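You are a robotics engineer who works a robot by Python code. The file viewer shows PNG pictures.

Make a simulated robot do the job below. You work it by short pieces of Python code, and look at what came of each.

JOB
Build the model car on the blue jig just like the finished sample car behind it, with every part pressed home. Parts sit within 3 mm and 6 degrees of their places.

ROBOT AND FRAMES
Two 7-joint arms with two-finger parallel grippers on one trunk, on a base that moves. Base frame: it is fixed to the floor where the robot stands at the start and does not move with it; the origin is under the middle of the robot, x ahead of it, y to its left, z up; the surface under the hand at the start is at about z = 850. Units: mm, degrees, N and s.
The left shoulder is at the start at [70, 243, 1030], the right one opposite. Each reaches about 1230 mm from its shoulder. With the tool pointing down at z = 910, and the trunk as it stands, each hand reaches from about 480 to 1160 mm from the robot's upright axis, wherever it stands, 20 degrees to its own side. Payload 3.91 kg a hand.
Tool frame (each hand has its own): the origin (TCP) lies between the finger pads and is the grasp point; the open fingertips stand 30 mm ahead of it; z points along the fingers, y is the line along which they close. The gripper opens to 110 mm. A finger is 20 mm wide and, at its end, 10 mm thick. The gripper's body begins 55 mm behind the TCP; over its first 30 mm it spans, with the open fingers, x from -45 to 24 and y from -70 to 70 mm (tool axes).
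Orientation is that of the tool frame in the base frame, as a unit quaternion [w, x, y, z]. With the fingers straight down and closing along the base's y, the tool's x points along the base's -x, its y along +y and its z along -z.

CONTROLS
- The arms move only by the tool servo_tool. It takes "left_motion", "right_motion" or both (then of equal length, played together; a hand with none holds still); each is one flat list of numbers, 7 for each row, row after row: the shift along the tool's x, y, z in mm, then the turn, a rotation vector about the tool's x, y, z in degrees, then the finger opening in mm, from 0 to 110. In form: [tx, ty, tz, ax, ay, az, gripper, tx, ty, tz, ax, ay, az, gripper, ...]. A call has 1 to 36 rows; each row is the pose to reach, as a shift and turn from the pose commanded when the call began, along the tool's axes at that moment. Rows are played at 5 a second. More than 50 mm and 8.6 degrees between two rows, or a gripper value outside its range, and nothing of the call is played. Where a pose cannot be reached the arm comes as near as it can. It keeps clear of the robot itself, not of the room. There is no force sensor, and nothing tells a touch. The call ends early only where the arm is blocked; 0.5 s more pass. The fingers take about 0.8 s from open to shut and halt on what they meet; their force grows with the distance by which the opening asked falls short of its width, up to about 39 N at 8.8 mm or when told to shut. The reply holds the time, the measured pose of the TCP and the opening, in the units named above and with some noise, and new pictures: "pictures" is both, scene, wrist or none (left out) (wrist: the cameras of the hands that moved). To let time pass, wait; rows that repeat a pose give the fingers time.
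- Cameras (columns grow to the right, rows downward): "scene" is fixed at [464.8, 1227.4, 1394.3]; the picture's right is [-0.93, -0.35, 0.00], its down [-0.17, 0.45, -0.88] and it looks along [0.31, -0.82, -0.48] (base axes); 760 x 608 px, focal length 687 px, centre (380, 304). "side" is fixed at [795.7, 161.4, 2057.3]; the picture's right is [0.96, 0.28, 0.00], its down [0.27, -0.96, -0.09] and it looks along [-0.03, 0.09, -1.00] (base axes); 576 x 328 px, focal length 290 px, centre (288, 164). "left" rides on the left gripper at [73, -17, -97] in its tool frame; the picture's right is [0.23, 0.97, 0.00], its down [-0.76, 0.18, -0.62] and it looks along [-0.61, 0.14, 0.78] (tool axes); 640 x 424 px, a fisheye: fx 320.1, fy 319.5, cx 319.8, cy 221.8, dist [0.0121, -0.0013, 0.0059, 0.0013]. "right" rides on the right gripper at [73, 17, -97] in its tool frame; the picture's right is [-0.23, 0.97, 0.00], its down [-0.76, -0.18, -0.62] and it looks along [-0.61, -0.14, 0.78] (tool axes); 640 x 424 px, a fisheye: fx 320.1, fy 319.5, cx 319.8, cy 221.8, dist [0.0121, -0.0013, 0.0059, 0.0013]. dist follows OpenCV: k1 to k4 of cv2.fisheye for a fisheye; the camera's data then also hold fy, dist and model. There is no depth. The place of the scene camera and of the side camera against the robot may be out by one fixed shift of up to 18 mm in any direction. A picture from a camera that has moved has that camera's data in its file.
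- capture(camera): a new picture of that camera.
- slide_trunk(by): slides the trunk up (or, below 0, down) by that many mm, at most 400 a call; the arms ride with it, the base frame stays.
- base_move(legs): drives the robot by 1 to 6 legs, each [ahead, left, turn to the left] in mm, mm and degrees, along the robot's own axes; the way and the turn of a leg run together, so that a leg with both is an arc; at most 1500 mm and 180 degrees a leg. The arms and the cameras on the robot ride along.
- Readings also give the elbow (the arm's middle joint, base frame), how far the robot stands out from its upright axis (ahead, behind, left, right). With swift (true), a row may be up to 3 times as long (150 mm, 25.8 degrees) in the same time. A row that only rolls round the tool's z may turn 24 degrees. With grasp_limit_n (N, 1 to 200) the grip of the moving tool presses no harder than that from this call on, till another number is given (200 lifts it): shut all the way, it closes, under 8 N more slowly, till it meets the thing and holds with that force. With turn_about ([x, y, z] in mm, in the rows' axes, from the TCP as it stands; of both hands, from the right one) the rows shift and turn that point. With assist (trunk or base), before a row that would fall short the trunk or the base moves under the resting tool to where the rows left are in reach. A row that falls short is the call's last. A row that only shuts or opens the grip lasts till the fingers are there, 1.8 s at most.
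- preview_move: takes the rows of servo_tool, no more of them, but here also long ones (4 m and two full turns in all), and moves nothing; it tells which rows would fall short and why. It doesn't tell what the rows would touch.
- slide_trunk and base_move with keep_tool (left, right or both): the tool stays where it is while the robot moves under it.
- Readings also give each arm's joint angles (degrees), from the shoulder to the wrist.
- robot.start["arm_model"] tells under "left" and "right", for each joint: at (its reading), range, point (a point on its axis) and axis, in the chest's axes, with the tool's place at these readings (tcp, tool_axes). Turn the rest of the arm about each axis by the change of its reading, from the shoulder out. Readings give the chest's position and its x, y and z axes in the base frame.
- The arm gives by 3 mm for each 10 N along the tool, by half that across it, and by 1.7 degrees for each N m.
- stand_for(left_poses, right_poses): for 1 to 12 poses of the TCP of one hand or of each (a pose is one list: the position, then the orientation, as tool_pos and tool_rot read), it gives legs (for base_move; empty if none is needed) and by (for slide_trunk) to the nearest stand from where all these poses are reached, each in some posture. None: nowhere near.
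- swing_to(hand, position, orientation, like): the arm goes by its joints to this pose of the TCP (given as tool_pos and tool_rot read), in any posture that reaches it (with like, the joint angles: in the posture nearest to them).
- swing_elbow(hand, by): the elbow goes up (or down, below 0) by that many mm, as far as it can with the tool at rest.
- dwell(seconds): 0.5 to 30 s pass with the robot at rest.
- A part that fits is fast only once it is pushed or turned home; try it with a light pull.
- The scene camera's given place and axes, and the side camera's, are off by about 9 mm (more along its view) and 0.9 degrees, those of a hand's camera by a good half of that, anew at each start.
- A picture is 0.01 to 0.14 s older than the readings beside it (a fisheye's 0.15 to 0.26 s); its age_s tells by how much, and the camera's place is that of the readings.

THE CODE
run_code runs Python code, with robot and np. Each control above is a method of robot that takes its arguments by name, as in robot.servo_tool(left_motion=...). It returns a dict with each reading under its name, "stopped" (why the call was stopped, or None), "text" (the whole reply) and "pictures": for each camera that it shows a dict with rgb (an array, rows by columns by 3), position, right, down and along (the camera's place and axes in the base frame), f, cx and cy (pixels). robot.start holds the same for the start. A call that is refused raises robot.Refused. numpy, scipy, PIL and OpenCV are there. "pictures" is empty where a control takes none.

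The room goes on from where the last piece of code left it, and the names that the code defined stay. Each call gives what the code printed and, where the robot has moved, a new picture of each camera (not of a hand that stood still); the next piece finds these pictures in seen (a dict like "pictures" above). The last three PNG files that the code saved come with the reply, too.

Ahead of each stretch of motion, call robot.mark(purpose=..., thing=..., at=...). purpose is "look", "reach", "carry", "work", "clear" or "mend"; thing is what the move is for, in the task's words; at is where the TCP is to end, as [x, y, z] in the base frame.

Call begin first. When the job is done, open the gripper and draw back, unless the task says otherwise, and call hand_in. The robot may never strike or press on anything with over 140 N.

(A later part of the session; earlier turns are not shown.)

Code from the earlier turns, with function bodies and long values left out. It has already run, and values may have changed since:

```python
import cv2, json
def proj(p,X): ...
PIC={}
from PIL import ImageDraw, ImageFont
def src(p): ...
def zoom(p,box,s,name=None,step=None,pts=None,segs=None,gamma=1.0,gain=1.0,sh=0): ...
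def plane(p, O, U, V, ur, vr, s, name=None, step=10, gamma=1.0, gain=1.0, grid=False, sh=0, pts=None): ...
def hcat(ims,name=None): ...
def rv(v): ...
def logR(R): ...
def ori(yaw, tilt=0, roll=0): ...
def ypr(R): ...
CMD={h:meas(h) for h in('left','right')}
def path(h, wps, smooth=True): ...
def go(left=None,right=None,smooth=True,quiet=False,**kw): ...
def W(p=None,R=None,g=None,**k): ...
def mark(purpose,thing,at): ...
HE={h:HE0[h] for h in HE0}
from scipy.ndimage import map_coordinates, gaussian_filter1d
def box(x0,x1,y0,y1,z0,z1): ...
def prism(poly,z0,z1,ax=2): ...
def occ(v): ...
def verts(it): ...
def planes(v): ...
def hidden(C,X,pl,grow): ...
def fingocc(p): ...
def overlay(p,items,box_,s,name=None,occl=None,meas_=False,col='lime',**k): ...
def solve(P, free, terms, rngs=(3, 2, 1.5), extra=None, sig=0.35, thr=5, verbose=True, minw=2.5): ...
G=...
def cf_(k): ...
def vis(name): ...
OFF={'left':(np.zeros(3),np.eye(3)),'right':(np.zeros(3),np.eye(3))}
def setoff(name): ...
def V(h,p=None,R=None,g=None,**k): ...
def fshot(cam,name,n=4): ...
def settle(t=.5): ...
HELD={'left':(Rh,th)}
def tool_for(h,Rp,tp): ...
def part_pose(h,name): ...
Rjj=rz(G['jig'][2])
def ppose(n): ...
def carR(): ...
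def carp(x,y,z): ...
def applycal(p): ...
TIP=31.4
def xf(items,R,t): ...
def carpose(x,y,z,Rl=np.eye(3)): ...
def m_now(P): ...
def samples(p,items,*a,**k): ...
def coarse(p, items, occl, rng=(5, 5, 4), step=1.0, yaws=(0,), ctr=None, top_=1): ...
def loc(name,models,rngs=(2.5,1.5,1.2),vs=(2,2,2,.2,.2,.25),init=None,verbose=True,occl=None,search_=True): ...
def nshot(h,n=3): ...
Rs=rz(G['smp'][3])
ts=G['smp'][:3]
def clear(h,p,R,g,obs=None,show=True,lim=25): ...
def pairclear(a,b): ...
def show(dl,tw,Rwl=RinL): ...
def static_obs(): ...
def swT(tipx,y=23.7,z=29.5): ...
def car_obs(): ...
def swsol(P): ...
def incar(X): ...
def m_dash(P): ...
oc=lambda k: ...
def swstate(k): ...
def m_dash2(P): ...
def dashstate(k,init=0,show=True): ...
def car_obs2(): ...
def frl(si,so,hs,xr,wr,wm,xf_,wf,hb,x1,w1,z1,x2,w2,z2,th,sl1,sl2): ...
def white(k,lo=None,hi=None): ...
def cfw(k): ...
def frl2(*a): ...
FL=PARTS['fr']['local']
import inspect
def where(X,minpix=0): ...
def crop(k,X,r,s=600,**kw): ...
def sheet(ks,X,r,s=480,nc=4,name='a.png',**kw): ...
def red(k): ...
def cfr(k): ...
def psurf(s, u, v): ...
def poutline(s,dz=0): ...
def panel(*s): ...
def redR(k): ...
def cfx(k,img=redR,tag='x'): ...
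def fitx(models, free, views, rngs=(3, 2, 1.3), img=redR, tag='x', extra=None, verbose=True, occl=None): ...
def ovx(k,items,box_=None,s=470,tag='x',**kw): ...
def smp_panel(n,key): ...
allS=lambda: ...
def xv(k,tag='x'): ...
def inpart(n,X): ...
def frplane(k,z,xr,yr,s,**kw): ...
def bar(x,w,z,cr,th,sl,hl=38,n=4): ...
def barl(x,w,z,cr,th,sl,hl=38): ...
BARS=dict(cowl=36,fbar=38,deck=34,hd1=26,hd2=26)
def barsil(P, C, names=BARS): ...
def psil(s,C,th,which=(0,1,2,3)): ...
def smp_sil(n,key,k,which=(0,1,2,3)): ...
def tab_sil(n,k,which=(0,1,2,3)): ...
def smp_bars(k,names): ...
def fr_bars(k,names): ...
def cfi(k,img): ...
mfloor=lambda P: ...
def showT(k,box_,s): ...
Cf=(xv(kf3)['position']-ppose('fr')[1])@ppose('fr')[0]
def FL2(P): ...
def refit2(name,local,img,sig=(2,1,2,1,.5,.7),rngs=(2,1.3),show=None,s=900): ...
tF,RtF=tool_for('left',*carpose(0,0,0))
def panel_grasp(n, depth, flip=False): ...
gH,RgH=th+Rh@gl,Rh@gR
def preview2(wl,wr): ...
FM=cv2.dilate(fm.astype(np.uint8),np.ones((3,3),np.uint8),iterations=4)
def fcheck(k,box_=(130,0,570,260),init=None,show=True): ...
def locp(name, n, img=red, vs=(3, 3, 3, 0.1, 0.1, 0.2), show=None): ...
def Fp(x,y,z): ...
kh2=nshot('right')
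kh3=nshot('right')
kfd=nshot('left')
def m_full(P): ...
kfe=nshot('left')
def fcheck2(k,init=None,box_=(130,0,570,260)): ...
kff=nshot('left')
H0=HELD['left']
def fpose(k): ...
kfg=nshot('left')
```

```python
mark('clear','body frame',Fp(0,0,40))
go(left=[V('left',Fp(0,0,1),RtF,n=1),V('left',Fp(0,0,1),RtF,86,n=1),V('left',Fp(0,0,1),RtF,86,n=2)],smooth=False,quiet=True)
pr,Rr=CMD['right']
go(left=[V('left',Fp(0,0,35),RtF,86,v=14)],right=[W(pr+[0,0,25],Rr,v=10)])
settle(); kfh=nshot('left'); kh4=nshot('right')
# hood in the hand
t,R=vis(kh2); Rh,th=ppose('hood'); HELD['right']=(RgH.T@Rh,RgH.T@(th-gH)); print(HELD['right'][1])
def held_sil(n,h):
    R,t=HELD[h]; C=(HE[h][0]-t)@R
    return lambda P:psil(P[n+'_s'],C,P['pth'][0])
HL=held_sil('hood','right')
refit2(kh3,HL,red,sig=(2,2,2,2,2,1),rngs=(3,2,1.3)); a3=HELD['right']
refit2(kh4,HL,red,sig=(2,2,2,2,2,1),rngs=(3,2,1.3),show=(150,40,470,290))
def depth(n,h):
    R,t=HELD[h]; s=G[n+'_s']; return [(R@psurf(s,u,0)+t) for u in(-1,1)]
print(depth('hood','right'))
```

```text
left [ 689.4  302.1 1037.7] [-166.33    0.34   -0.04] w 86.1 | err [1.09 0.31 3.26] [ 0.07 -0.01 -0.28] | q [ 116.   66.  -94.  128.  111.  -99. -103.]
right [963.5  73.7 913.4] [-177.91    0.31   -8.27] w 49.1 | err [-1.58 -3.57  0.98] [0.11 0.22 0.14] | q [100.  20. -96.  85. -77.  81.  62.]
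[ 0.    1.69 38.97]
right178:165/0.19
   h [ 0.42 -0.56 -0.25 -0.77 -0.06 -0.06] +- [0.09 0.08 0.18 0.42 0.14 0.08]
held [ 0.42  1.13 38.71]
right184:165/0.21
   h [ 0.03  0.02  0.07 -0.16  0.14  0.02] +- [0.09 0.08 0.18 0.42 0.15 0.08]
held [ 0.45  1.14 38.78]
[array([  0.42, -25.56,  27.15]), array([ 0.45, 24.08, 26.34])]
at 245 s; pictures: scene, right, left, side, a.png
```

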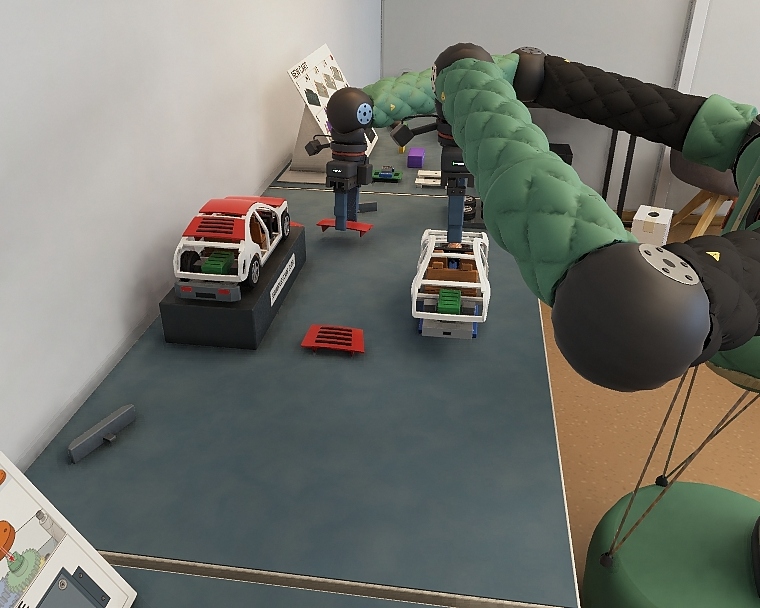

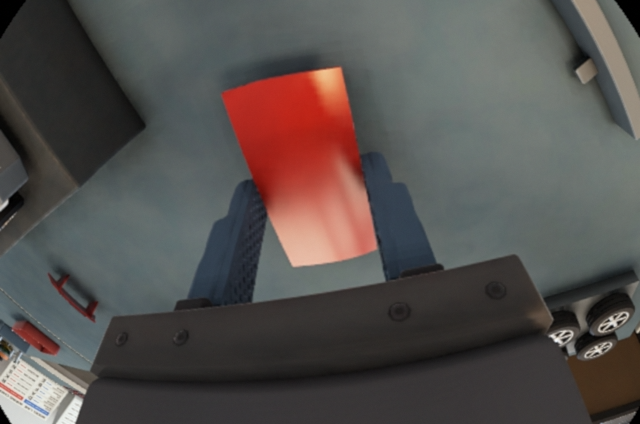

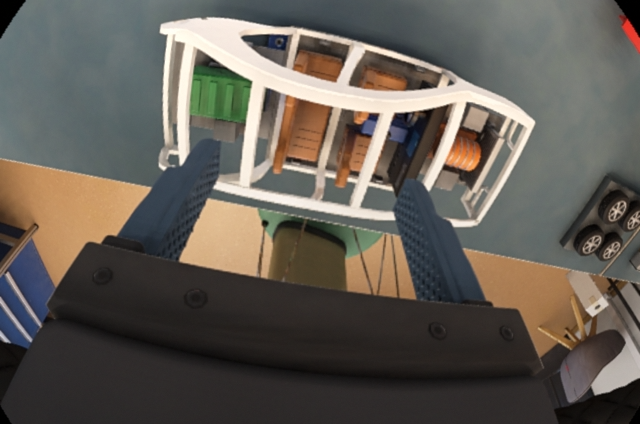

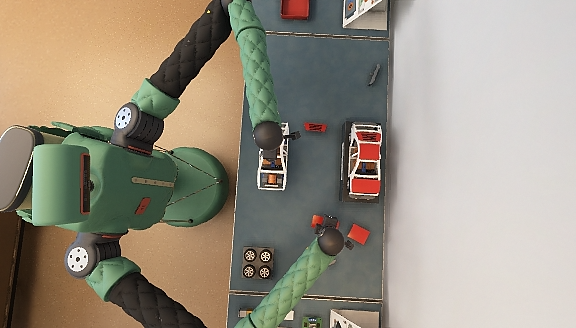

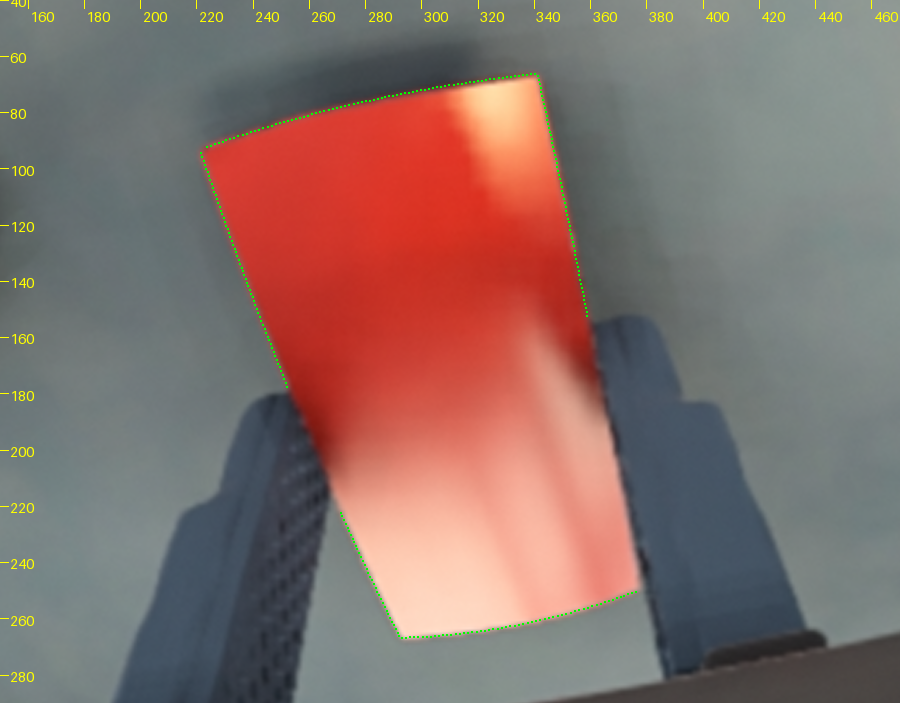

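```python
G['frc']=np.array([-.55,.8,2.0,0,0,.2])
def frpose(P=None):
    P=P or G; Rc=rv(P['car'][3:])@Rjj; return Rc@rv(P['frc'][3:]),P['car'][:3]+Rc@P['frc'][:3]
def fr_occ():
    s=[verts(i) for i in FL(G) if isinstance(i,tuple)]
    for g in(-1,1):
        s+=[np.array([[x,g*(y+dy),z] for x,y,z in((-132,49,12),(-132,49,44),(-112,47,55),(-100,53,30)) for dy in(-3.5,3.5)])[[0,2,4,6,1,3,5,7]],
            box(116,126,g*44,g*52,5,42),box(62,118,g*48,g*56,32,44)]
    s+=[box(118,126,-48,48,4,12),box(-131,-122,-48,48,8,16)]
    return s
FOCC=fr_occ()
def fr_bsol(): return sum([bar(*G[n],hl=BARS[n]+8) for n in BARS],[])
def carloc(k,occl=[],bars=list(BARS),show=None,box_=(100,0,600,280),free_frame=False,search_=True):
    p=PIC[k]; G['v_'+k]=np.zeros(6); applycal(p); R,t=frpose()
    oc=fingocc(p)+occl; fo=xf(FOCC+fr_bsol()+[i for i in FL(G)[:5]],R,t); C=(p['position']-t)@R
    mb=lambda P:xf(barsil(P,C,bars),*frpose(P))
    ms=lambda P:xf([FL(P)[1 if C[1]>0 else 0]],*frpose(P))
    if search_:
        sc,g,a=coarse(p,m_full(G)+[occ(v) for v in fo]+mb(G),oc,yaws=(-.3,0,.3),ctr=p['tp']); G['v_'+k]+=np.r_[-g,0,0,-a]
        old=p['position'].copy(); applycal(p); oc=fingocc(p)+[v+(p['position']-old) for v in occl]
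    fr={'v_'+k:((1.5,1.5,1.5,.1,.1,.15),0)}
    if free_frame: fr['frc']=[1,1,1,.1,.1,.2]
    solve(G,fr,[(k,cf_(k),m_full,oc+fo),('bars',cfw(k),mb,oc),('sill',cfw(k),ms,oc+xf(FOCC,R,t))],(2.5,1.5,1.2)); applycal(p); setoff(k)
    if show: overlay(p,m_full(G)+mb(G)+ms(G),box_,1600,show,occl=oc+xf(FOCC,R,t),gamma=.8)
carloc(kfh,show='a.png',free_frame=True)
gl,gR,wd=panel_grasp('louv',3.8); Rl_,tl_=ppose('louv'); gL,RgL=tl_+Rl_@gl,Rl_@gR; print(gL,ypr(RgL),wd); clear('left',gL,RgL,43)
zoom(seen['scene'],(300,200,500,360),9,'b.png',gamma=.8)
```

```text
left183:785/0.64 bars:314/0.33 sill:50/0.25
   v_left183 [ 0.02  0.62  0.08 -0.02 -0.02  0.18] +- [0.19 0.12 0.12 0.05 0.08 0.04]
   frc [-0.52  0.31  2.84 -0.   -0.01  0.23] +- [0.06 0.1  0.15 0.09 0.06 0.1 ]
vis left183 [ 688.33  302.1  1037.08] [-166.17    0.32   -0.14] cmd-vis [-0.02 -0.31 -2.64] [-0.17  0.01  0.11] read-vis [ 0.97 -0.1   0.62] [-0.1  -0.   -0.17]
[818.44 462.64 894.18] [-168.83   -0.     28.88] 36.63415973270951
left [818. 463. 894.] [-168.83   -0.     28.88] [(2.5, 'fing', 'table')]
at 245 s; pictures: a.png, b.png
```

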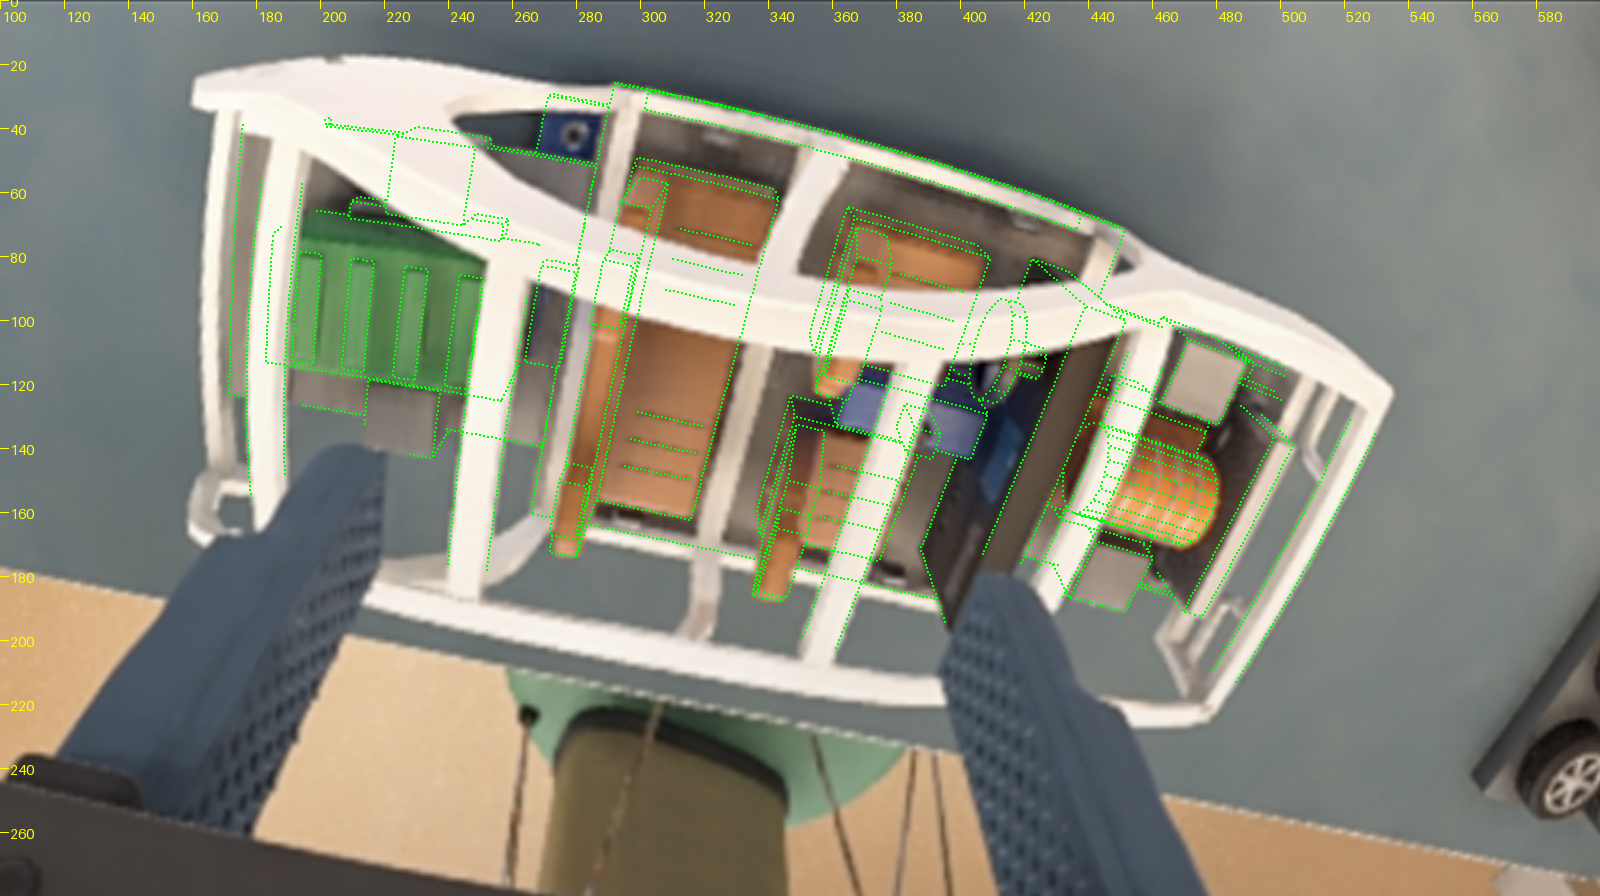

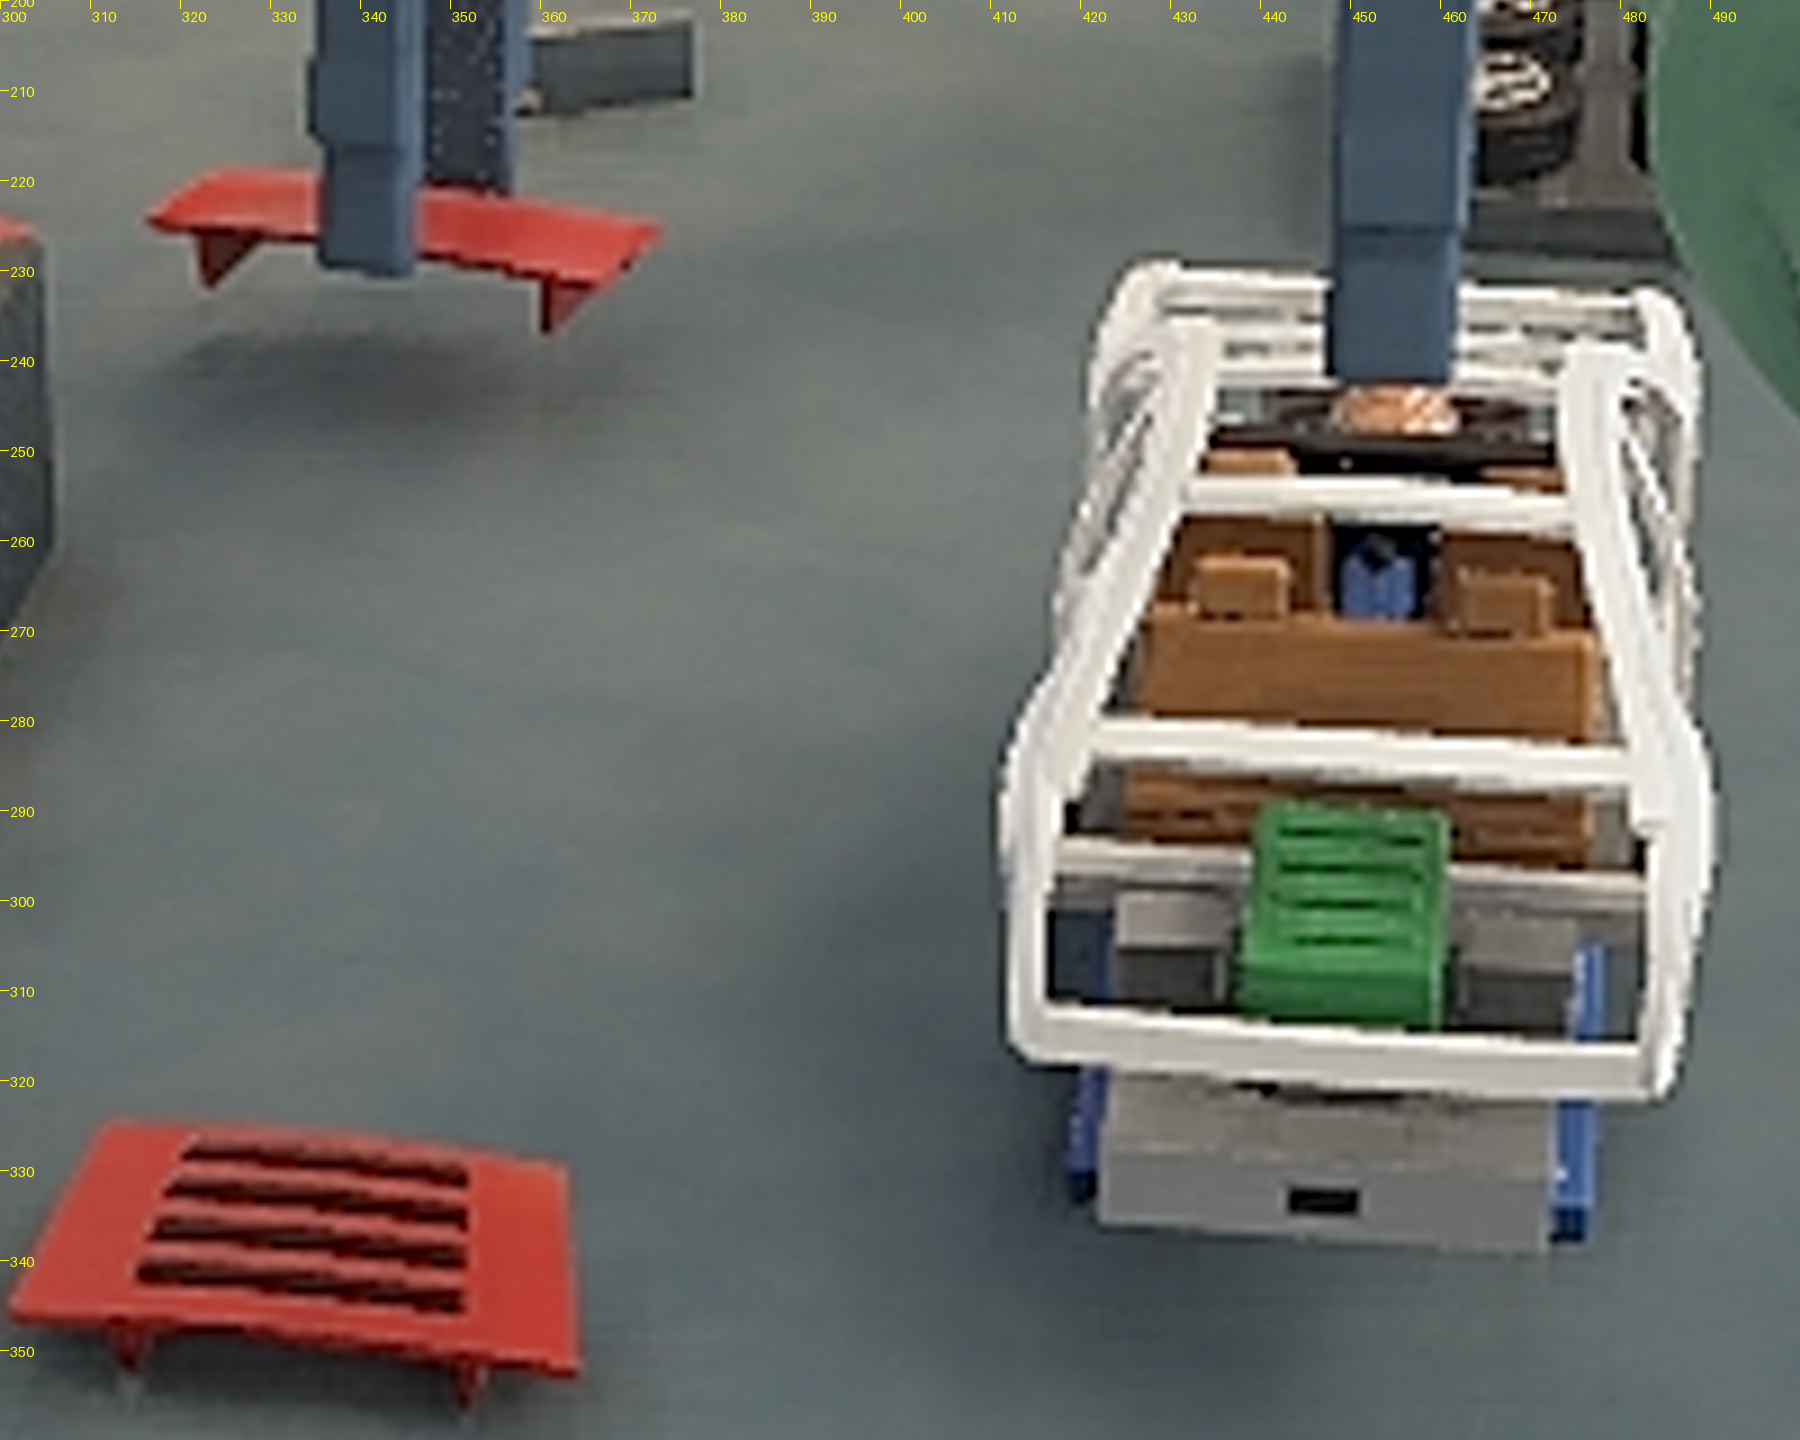

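```python
fshot('scene','scene12',6) if True else None
p=PIC['scene12']
def prof(R,t,x,yr,zr):
    zs=np.arange(zr[0],zr[1],.1); ys=np.linspace(*yr,15); X=np.array([[x,y,z] for z in zs for y in ys])@R.T+t
    q=proj(p,X).astype(np.float32).reshape(len(zs),len(ys),2)-.5; return zs,cv2.remap(src(p),q[...,0],q[...,1],cv2.INTER_CUBIC).mean(1)
def edges_(R,t,x,yr,zr,n=3):
    zs,a=prof(R,t,x,yr,zr); g=np.linalg.norm(gaussian_filter1d(a,4,axis=0,order=1),axis=1); i=[j for j in range(1,len(g)-1) if g[j]>g[j-1] and g[j]>=g[j+1]]; i=sorted(sorted(i,key=lambda j:-g[j])[:n]); return [(round(zs[j],1),round(float(g[j]),1)) for j in i]
for nm,(R,t) in(('car',(carR(),G['car'][:3])),('sample',(Rs,ts))):
    print(nm,'rear member',edges_(R,t,-129,(-10,10),(4,26)),'bat top rear',edges_(R,t,-127,(-8,8),(20,34),2),'bat top front',edges_(R,t,-69,(-8,8),(20,34),2),'deck',edges_(R,t,-112,(-15,15),(44,60)))
hcat([plane(p,t+R@np.array([-127,0,0]),-R[:,1],R[:,2],(-60,60),(-20,100),7,gamma=.8,grid=True) for R,t in((carR(),G['car'][:3]),(Rs,ts))],'a.png')
```

```text
car rear member [(np.float64(4.7), 13.8), (np.float64(12.7), 9.9), (np.float64(15.1), 21.0)] bat top rear [(np.float64(29.0), 6.1), (np.float64(31.0), 6.2)] bat top front [(np.float64(28.6), 9.8), (np.float64(30.9), 8.2)] deck [(np.float64(50.9), 7.8), (np.float64(52.8), 10.4), (np.float64(59.3), 14.1)]
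sample rear member [(np.float64(4.5), 8.2), (np.float64(12.0), 10.0), (np.float64(14.4), 20.1)] bat top rear [(np.float64(28.7), 3.7), (np.float64(30.8), 3.3)] bat top front [(np.float64(20.6), 2.4), (np.float64(29.5), 14.3)] deck [(np.float64(49.8), 11.0), (np.float64(52.3), 5.3), (np.float64(58.6), 17.9)]
at 245 s; pictures: a.png
```

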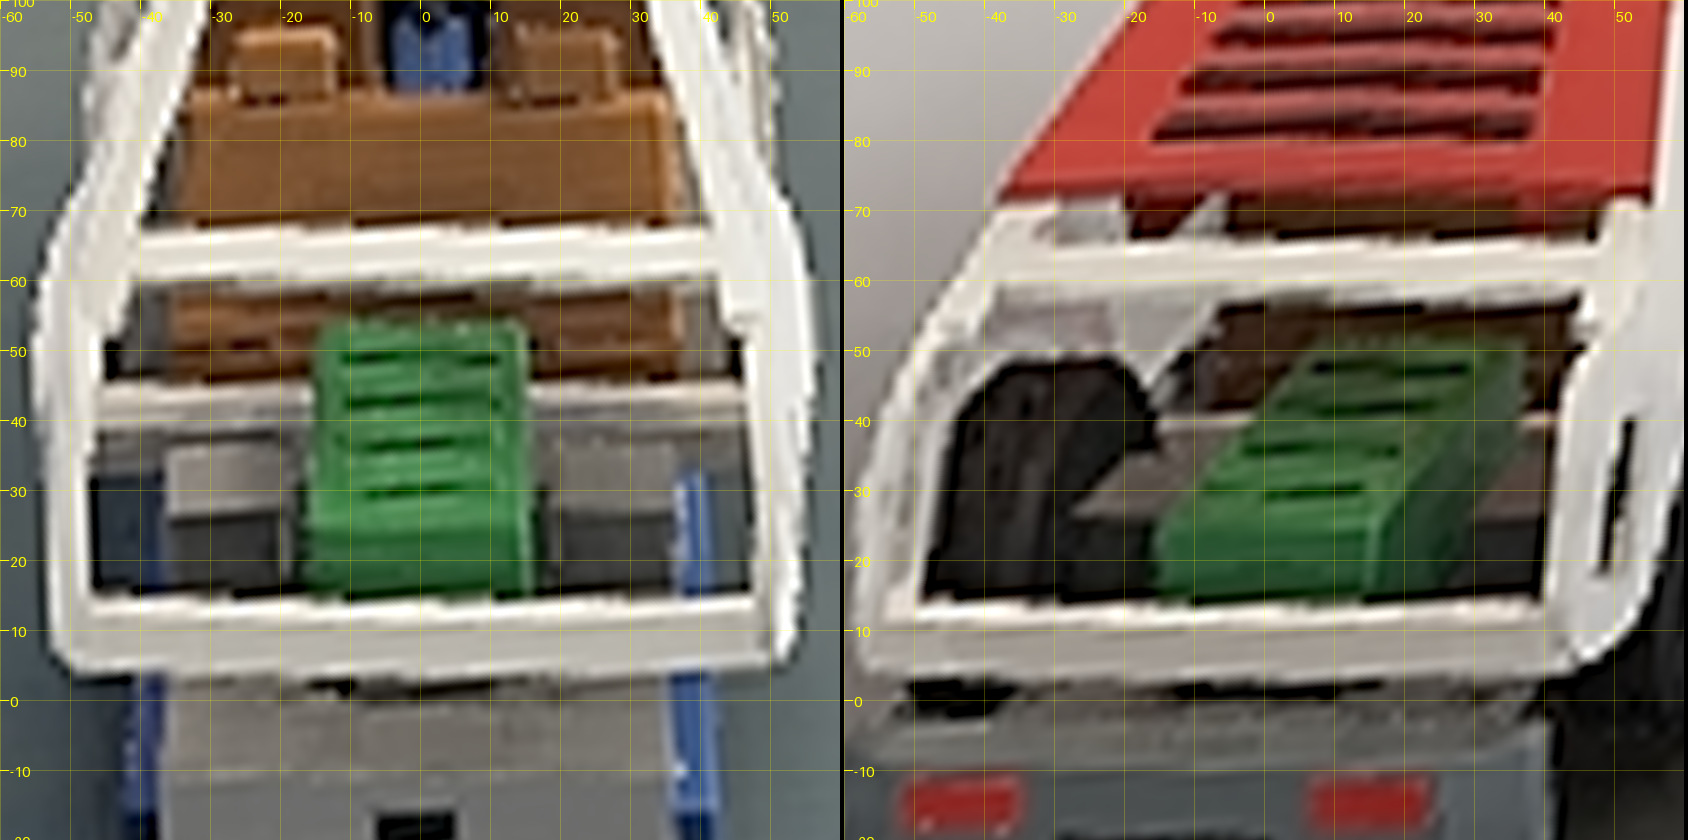

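```python
G['frc']=np.array([-.55,.5,2.3,0,0,.2])
def ptarget(key,dz=0):
    R,t=frpose(); return R,t+R@np.array([G[key][0],0,G[key][2]+dz])
tH,RtH=tool_for('right',*ptarget('sh')); print(tH,ypr(RtH))
def louv_grasp(tilt,drear):
    s=G['louv_s']; a=psurf(s,-1,0); b=psurf(s,1,0); y=np.array([np.cos(np.radians(tilt)),0,np.sin(np.radians(tilt))]); z=np.array([y[2],0,-y[0]])
    c=a+y*((b-a)@y/2-.35); return c+z*(drear-TIP),np.c_[np.cross(y,z),y,z],(b-a)@y,drear-(b-a)@z
gl,gR,wd,df=louv_grasp(25,3.3); gL,RgL=tl_+Rl_@gl,Rl_@gR; print(gL,ypr(RgL),wd,df); clear('left',gL,RgL,45)
OFF['right']=(np.array([.8,1.,-1.9]),np.eye(3)); OFF['left']=(np.array([-.5,-.3,-2.2]),np.eye(3))
preL=gL-RgL[:,2]*28
wl=[V('left',(735,375,1030),ori(-167,0,8),70,v=35),V('left',preL+[-5,5,45],RgL,48,v=35),V('left',preL,RgL,46,v=18)]
wr=[V('right',(900,100,985),RtH,v=35),V('right',tH+[25,-10,42],RtH,v=35),V('right',tH+[0,0,18],RtH,v=12)]
a,b=path('left',wl),path('right',wr); print(len(a),len(b),pairclear(a,b))
t=preview2(wl,wr)
if 'short' not in t:
    mark('carry','hood',tH)
    go(left=wl,right=wr)
    settle(); kl1=nshot('left'); kh5=nshot('right')
    hcat([zoom(PIC[kl1],(0,0,640,330),1.5),zoom(PIC[kh5],(0,0,640,330),1.5)],'a.png')
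```

```text
[718.21 179.76 978.52] [-166.02    0.05   -8.87]
[818.76 461.01 894.21] [-168.83   -0.     25.  ] 36.55025560014116 5.777998161021198
left [819. 461. 894.] [-168.83   -0.     25.  ] [(3.0, 'fing', 'table')]
11 12 [197, 186, 187, 189, 189, 191, 197, 203, 200, 198, 196, 194]
every row is in reach
left [816.  472.8 919.1] [-168.95   -0.02   24.95] w 45.8 | err [0.03 0.48 1.71] [ 0.06 -0.01 -0.12] | q [ 103.   78.  -97.  108.  113.  -78. -140.]
right [718.5 179.4 995.9] [-166.04    0.31   -8.82] w 49.1 | err [-0.51 -1.36  1.28] [-0.11  0.23 -0.02] | q [108.  16. -90. 109. -71.  80.  78.]
at 249 s; pictures: scene, right, left, side, a.png
```

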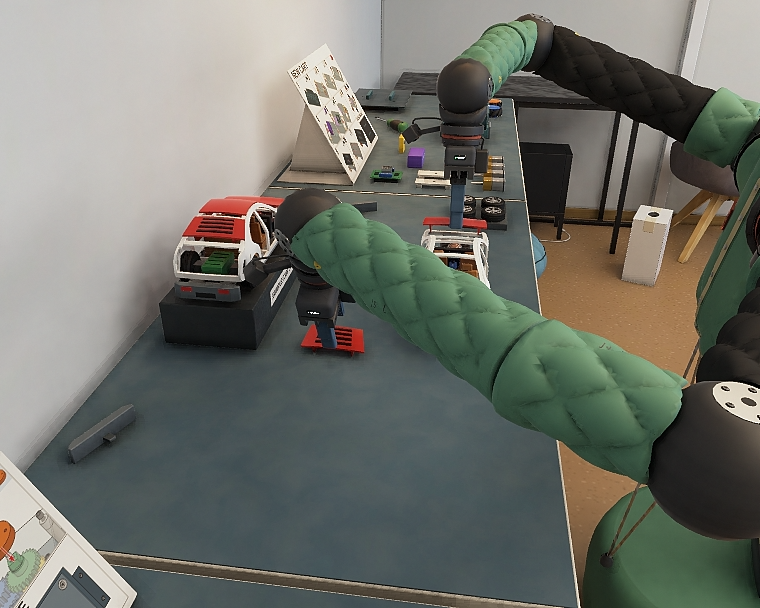

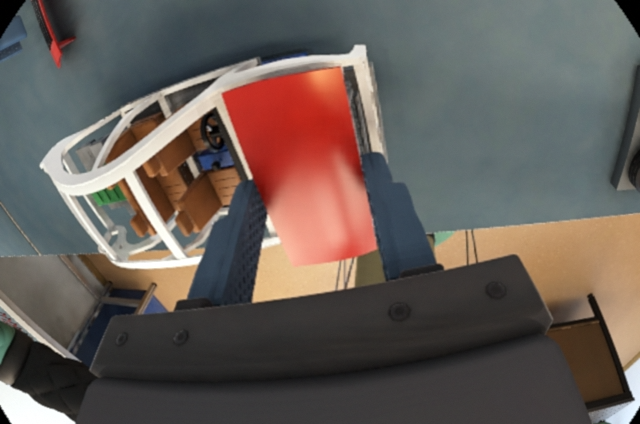

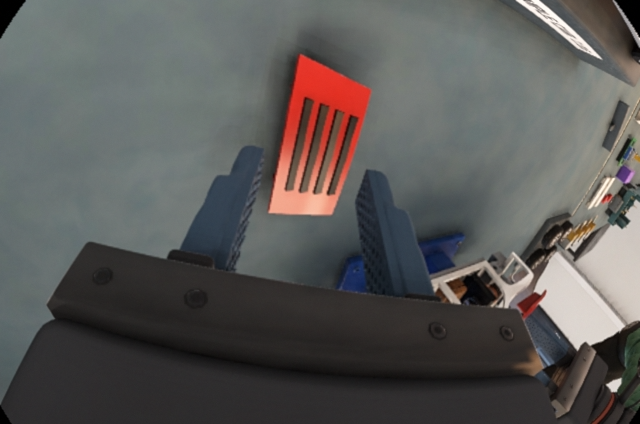

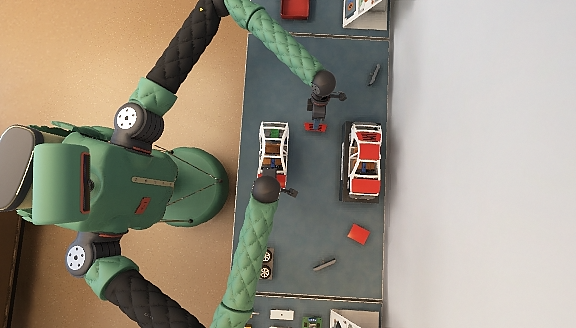

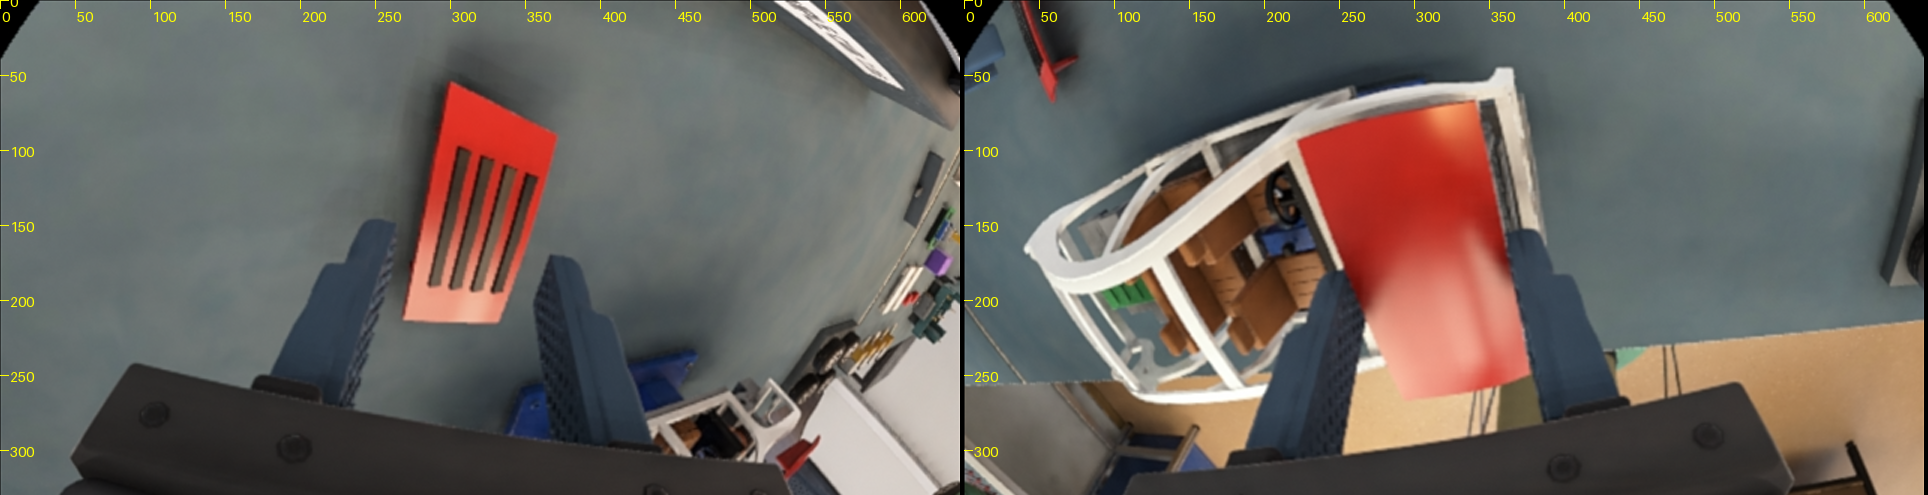

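```python
def pocc(n,m=1.5):
    s=G[n+'_s']; out=[]
    us=np.linspace(-1,1,4)
    for a,b in zip(us[:-1],us[1:]):
        A=psurf(s,a,1);B=psurf(s,b,1); w=max(A[1],B[1])+m
        x0=A[0]-m*(a==-1); x1=B[0]+m*(b==1)
        out.append(prism([(x0,A[2]-4),(x1,B[2]-4),(x1,B[2]+3),(x0,A[2]+3)],-w,w,1))
    return out
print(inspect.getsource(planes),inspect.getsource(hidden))
def whitemask(k,grow=3):
    a=src(PIC[k]); m=(a.min(2)>175)&(a[...,0]-a[...,2]<45); return cv2.dilate(m.astype(np.uint8),np.ones((3,3),np.uint8),iterations=grow)
CFM={}
def cfm(k):
    if k not in CFM: c=cf_(k); m=whitemask(k); CFM[k]=lambda P:dict(c(P),imask=m)
    return CFM[k]
def carloc(k,held=None,bars=list(BARS),show=None,box_=(30,20,420,280),free=None,init=None,extra_occ=[]):
    p=PIC[k]; h=p['cam']; G['v_'+k]=np.zeros(6); applycal(p); R,t=frpose()
    def ocs(): return fingocc(p)+(xf(pocc(held),*part_pose(h,k)) if held else [])+extra_occ
    C=(p['position']-t)@R
    mb=lambda P:xf(barsil(P,C,bars),*frpose(P))
    ms=lambda P:xf([FL(P)[1 if C[1]>0 else 0]],*frpose(P))
    if init is None:
        sc,g,a=coarse(p,m_full(G)+mb(G),ocs(),yaws=(-.3,0,.3),ctr=p['tp']); G['v_'+k]+=np.r_[-g,0,0,-a]
    else: G['v_'+k]=np.array(init,float)
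    applycal(p); oc=ocs()
    fr={'v_'+k:((1.5,1.5,1.5,.1,.1,.15),0)}; fr.update(free or {})
    solve(G,fr,[(k,cfm(k),m_full,oc),('bars',cfw(k),mb,oc),('sill',cfw(k),ms,oc+xf(FOCC,R,t))],(2.5,1.5,1.2)); applycal(p); setoff(k)
    if show:
        im=overlay(dict(p,imask=whitemask(k)),m_full(G),box_,1600,None,occl=ocs(),gamma=.8); d=ImageDraw.Draw(im); s=1600/max(box_[2]-box_[0],box_[3]-box_[1])
        for u,v in samples(p,mb(G)+ms(G),ocs(),sp=1,all_=True)[4]: X=(u-box_[0])*s;Y=(v-box_[1])*s; d.rectangle([X-.5,Y-.5,X+.5,Y+.5],fill='magenta')
        im.save(show)
def poff(k,key):
    Rp,tp=part_pose(PIC[k]['cam'],k); R,t=ptarget(key); print('panel off target (car axes)',R.T@(tp-t),'rot',R.T@logR(Rp@R.T))
carloc(kh5,'hood',show='a.png'); poff(kh5,'sh')
locp(kl1,'louv',show='b.png')
```

```text
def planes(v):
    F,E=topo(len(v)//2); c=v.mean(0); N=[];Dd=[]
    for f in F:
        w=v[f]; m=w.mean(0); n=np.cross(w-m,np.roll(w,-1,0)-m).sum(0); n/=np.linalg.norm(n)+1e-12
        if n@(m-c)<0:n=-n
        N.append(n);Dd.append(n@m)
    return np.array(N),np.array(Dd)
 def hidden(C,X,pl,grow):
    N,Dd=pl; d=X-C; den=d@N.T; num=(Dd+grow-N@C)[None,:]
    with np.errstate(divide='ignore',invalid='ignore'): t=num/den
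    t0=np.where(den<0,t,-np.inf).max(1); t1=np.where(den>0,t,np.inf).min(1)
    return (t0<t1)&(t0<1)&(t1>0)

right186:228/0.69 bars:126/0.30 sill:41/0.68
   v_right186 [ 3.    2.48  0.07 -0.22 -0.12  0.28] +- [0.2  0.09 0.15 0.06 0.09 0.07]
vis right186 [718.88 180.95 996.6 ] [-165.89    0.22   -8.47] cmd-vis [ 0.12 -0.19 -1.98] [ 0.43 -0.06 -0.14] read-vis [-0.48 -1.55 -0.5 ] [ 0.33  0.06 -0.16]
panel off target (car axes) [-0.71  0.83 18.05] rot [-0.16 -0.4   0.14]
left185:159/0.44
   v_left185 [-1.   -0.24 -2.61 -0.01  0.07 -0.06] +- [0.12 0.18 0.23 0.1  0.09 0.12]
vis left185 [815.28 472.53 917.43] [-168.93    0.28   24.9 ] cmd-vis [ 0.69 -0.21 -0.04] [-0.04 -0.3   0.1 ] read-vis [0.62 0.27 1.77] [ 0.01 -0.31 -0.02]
at 249 s; pictures: a.png, b.png
```

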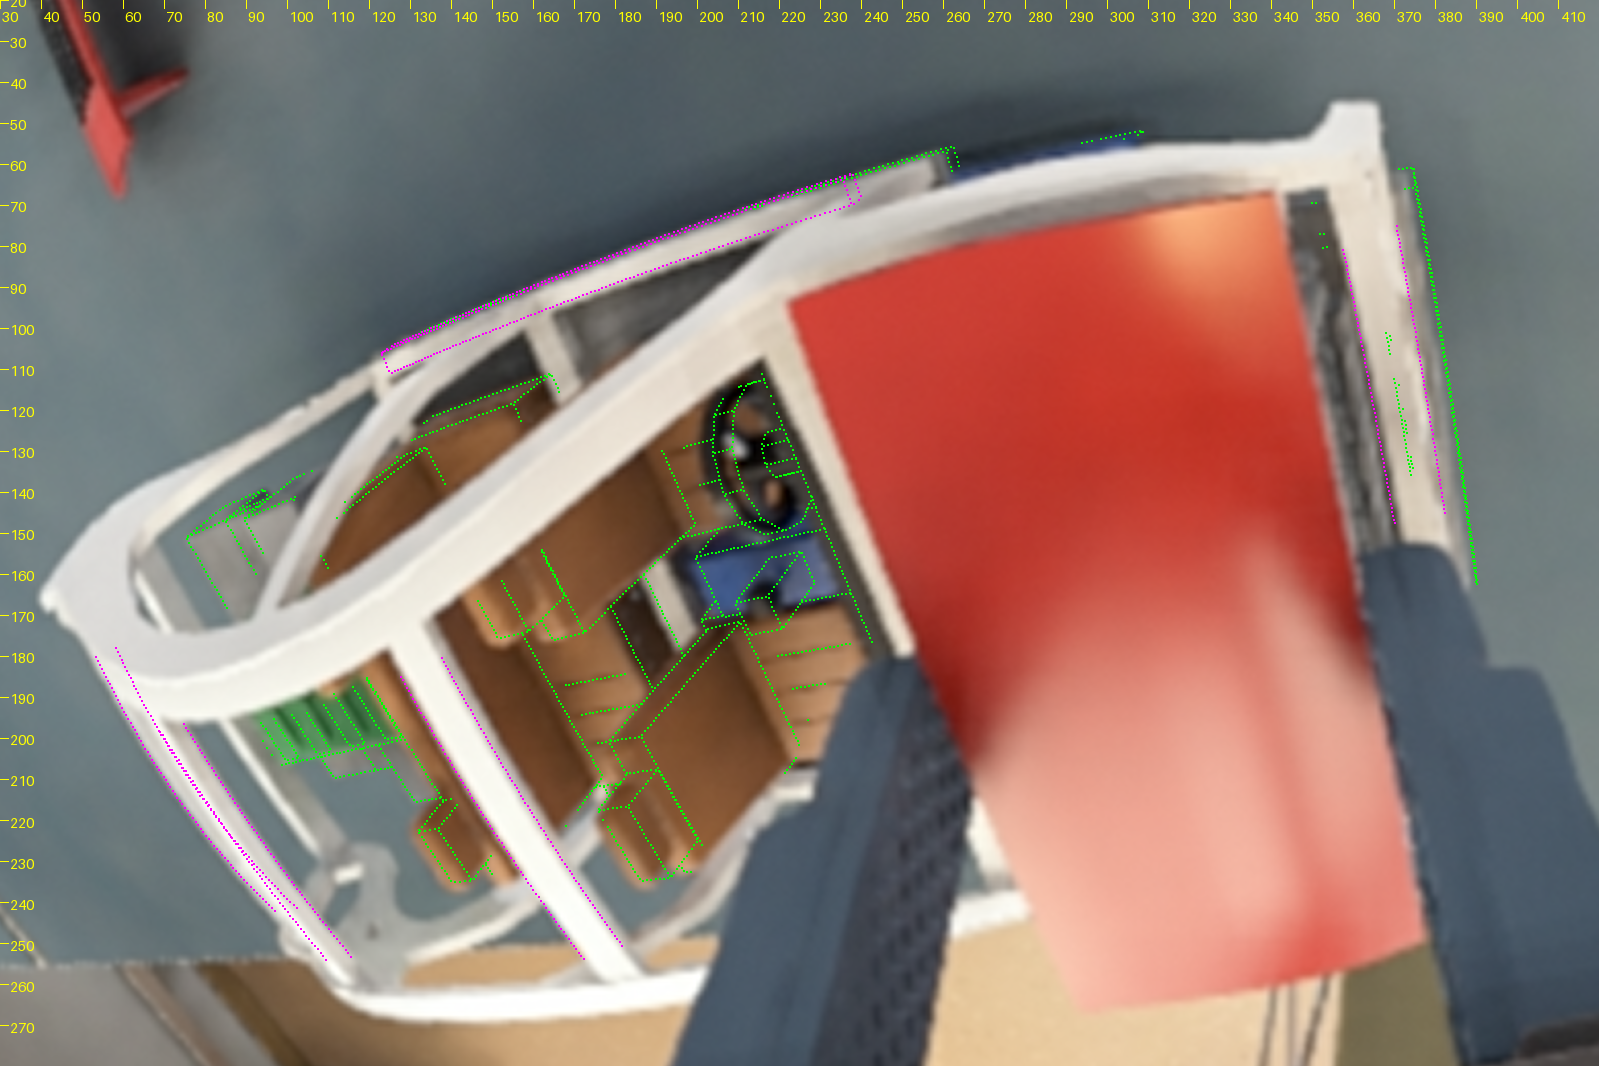

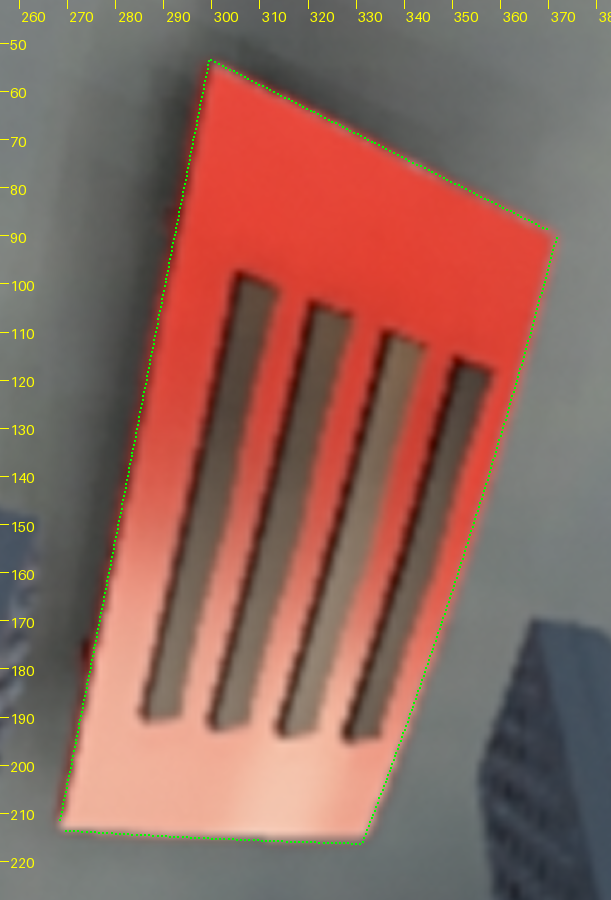

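```python
p=PIC[kl1]; G['v_'+kl1]=np.zeros(6); applycal(p); t,R=vis(kl1); G['v_'+kl1][:3]=p['tp']-t-np.array([0,0,.3]); applycal(p); print(G['v_'+kl1])
G['x_'+kl1]=np.zeros(3)
print(G['louv'],G['louv_s'])
T=[(k,cfi(k,red),tab_sil('louv',k),True) for k in [kl1,'right171','right169','scene12','right186']]+[('left25',cfi('left25',red),tab_sil('louv','left25',(0,1,3)),True)]
for k,w in(('leftA',(0,3)),('scene11',(0,1,2,3)),('scene12',(0,1,2,3))): T.append((k+'s',cfi(k,red),smp_sil('louv','sl',k,w),True))
fr_={'louv':1.5,'louv_s':1.,'sl':[1,.5,1,.01]}
for k,s in {kl1:.6,'right171':1,'right169':1,'scene12':2,'right186':1,'left25':2}.items(): fr_['x_'+k]=(s,0)
solve(G,fr_,T,(2.5,1.5,1.2))
hcat([showT(k,None,600) for k in(kl1,'scene12','right171')],'a.png')
```

```text
[-0.38  0.03 -1.14  0.    0.    0.  ]
[821.02 449.56 -78.83] [32.08 47.85 43.2  39.26 10.29 19.9  27.99  1.48]
left185:161/0.28 right171:43/0.13 right169:52/0.27 scene12:56/0.29 right186:29/0.08 left25:45/0.15 leftAs:45/0.58 scene11s:56/0.21 scene12s:56/0.27
   louv [821.33 449.97 -79.03] +- [0.35 0.39 0.11]
   louv_s [32.42 47.81 43.19 39.07  9.88 19.74 27.82  1.77] +- [0.11 0.2  0.13 0.2  0.35 0.35 0.33 0.18]
   sl [-88.01   0.6   51.26   0.  ] +- [0.19 0.26 0.31 0.01]
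   x_left185 [-0.25  0.43 -1.  ] +- [0.38 0.4  0.38]
   x_right171 [0.23 0.37 0.16] +- [0.42 0.68 0.79]
   x_right169 [ 0.26 -0.02  0.75] +- [0.42 0.65 0.82]
   x_scene12 [ 0.34 -0.24 -1.58] +- [0.78 1.19 0.66]
   x_right186 [0.19 0.2  0.24] +- [0.58 0.81 0.71]
   x_left25 [-0.31 -0.16 -1.07] +- [0.4  1.19 0.77]
at 249 s; pictures: a.png
```

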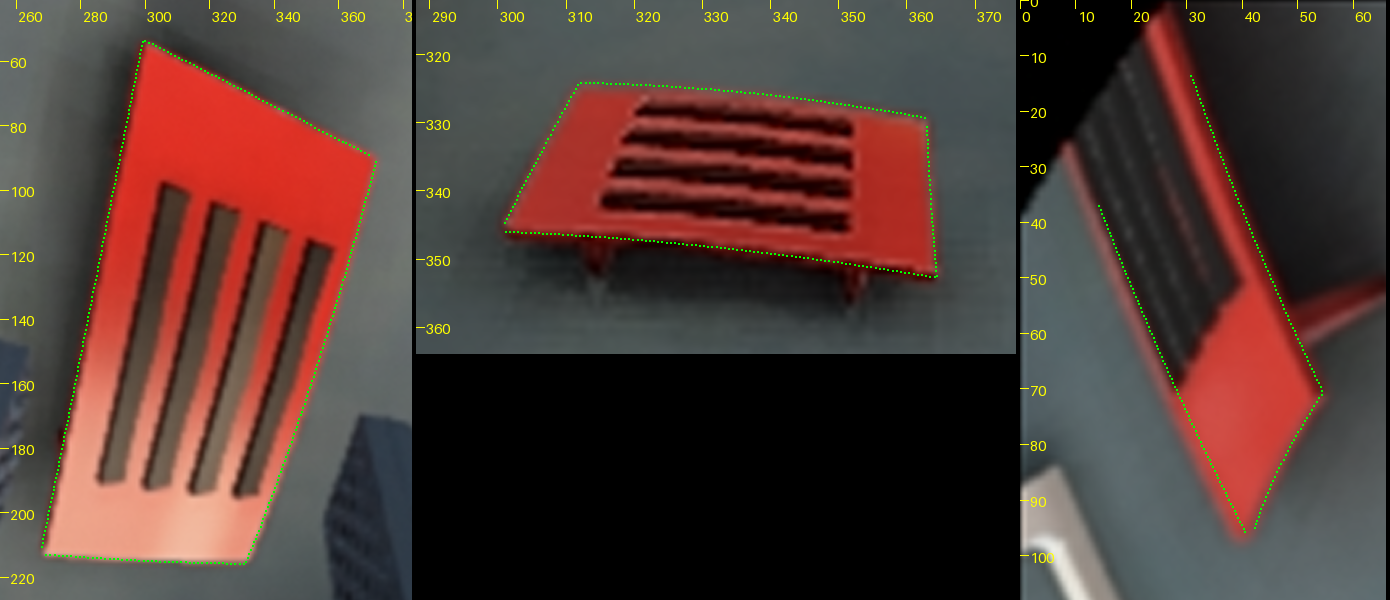

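```python
locp(kl1,'louv'); Rl_,tl_=ppose('louv'); gl,gR,wd,df=louv_grasp(25,3.8); gL,RgL=tl_+Rl_@gl,Rl_@gR
OFF['right']=(np.array([.2,.2,-2.]),rv([.2,-.1,-.1]))
mark('carry','hood',tH)
go(left=[V('left',gL-RgL[:,2]*8,RgL,46,v=8),V('left',gL-RgL[:,2]*.5,RgL,45,v=4)],right=[V('right',tH+[0,0,8],RtH,v=4),V('right',tH+[0,0,1.5],RtH,v=3)])
settle(); kl2=nshot('left'); kh6=nshot('right')
carloc(kh6,'hood',show='a.png'); poff(kh6,'sh')
locp(kl2,'louv',show='b.png'); t,R=vis(kl2); print('louvre grasp error (tool axes)',RgL.T@(t-gL))
```

```text
left185:161/0.26
   v_left185 [-0.66  0.41 -2.25 -0.01 -0.01 -0.03] +- [0.12 0.16 0.2  0.1  0.09 0.1 ]
vis left185 [815.62 473.18 917.79] [-168.89    0.2    24.91] cmd-vis [ 0.35 -0.86 -0.4 ] [-0.05 -0.22  0.06] read-vis [ 0.28 -0.38  1.41] [ 0.01 -0.23 -0.06]
left [819.8 460.4 895.8] [-168.79   -0.22   24.97] w 45.0 | err [ 0.34 -0.15  2.03] [0.12 0.01 0.18] | q [ 101.   77.  -98.  109.  112.  -75. -140.]
right [717.1 178.9 978.8] [-166.07   -0.15   -8.76] w 49.1 | err [-1.31 -1.06  0.78] [-0.26 -0.12  0.05] | q [107.  16. -91. 110. -73.  79.  79.]
right188:207/0.81 bars:148/0.37 sill:32/0.64
   v_right188 [ 1.93  2.87 -1.05 -0.06 -0.02  0.02] +- [0.18 0.09 0.13 0.06 0.08 0.07]
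vis right188 [716.59 181.4  978.84] [-166.17   -0.2    -8.81] cmd-vis [ 1.81 -1.44 -0.82] [0.2  0.16 0.05] read-vis [ 0.51 -2.5  -0.04] [-0.06  0.04  0.1 ]
panel off target (car axes) [-1.93 -0.99  0.32] rot [ 0.26 -0.06 -0.15]
left187:179/0.33
   v_left187 [-1.15  0.25 -1.31 -0.01 -0.05 -0.05] +- [0.08 0.12 0.16 0.1  0.09 0.1 ]
vis left187 [819.18 461.11 895.07] [-168.9    -0.23   24.85] cmd-vis [ 0.28 -0.56 -1.3 ] [-0.23 -0.02 -0.07] read-vis [ 0.52 -0.61  0.73] [-0.11 -0.02  0.11]
louvre grasp error (tool axes) [ 0.01  0.66 -1.18]
at 251 s; pictures: scene, right, left, side, a.png, b.png
```

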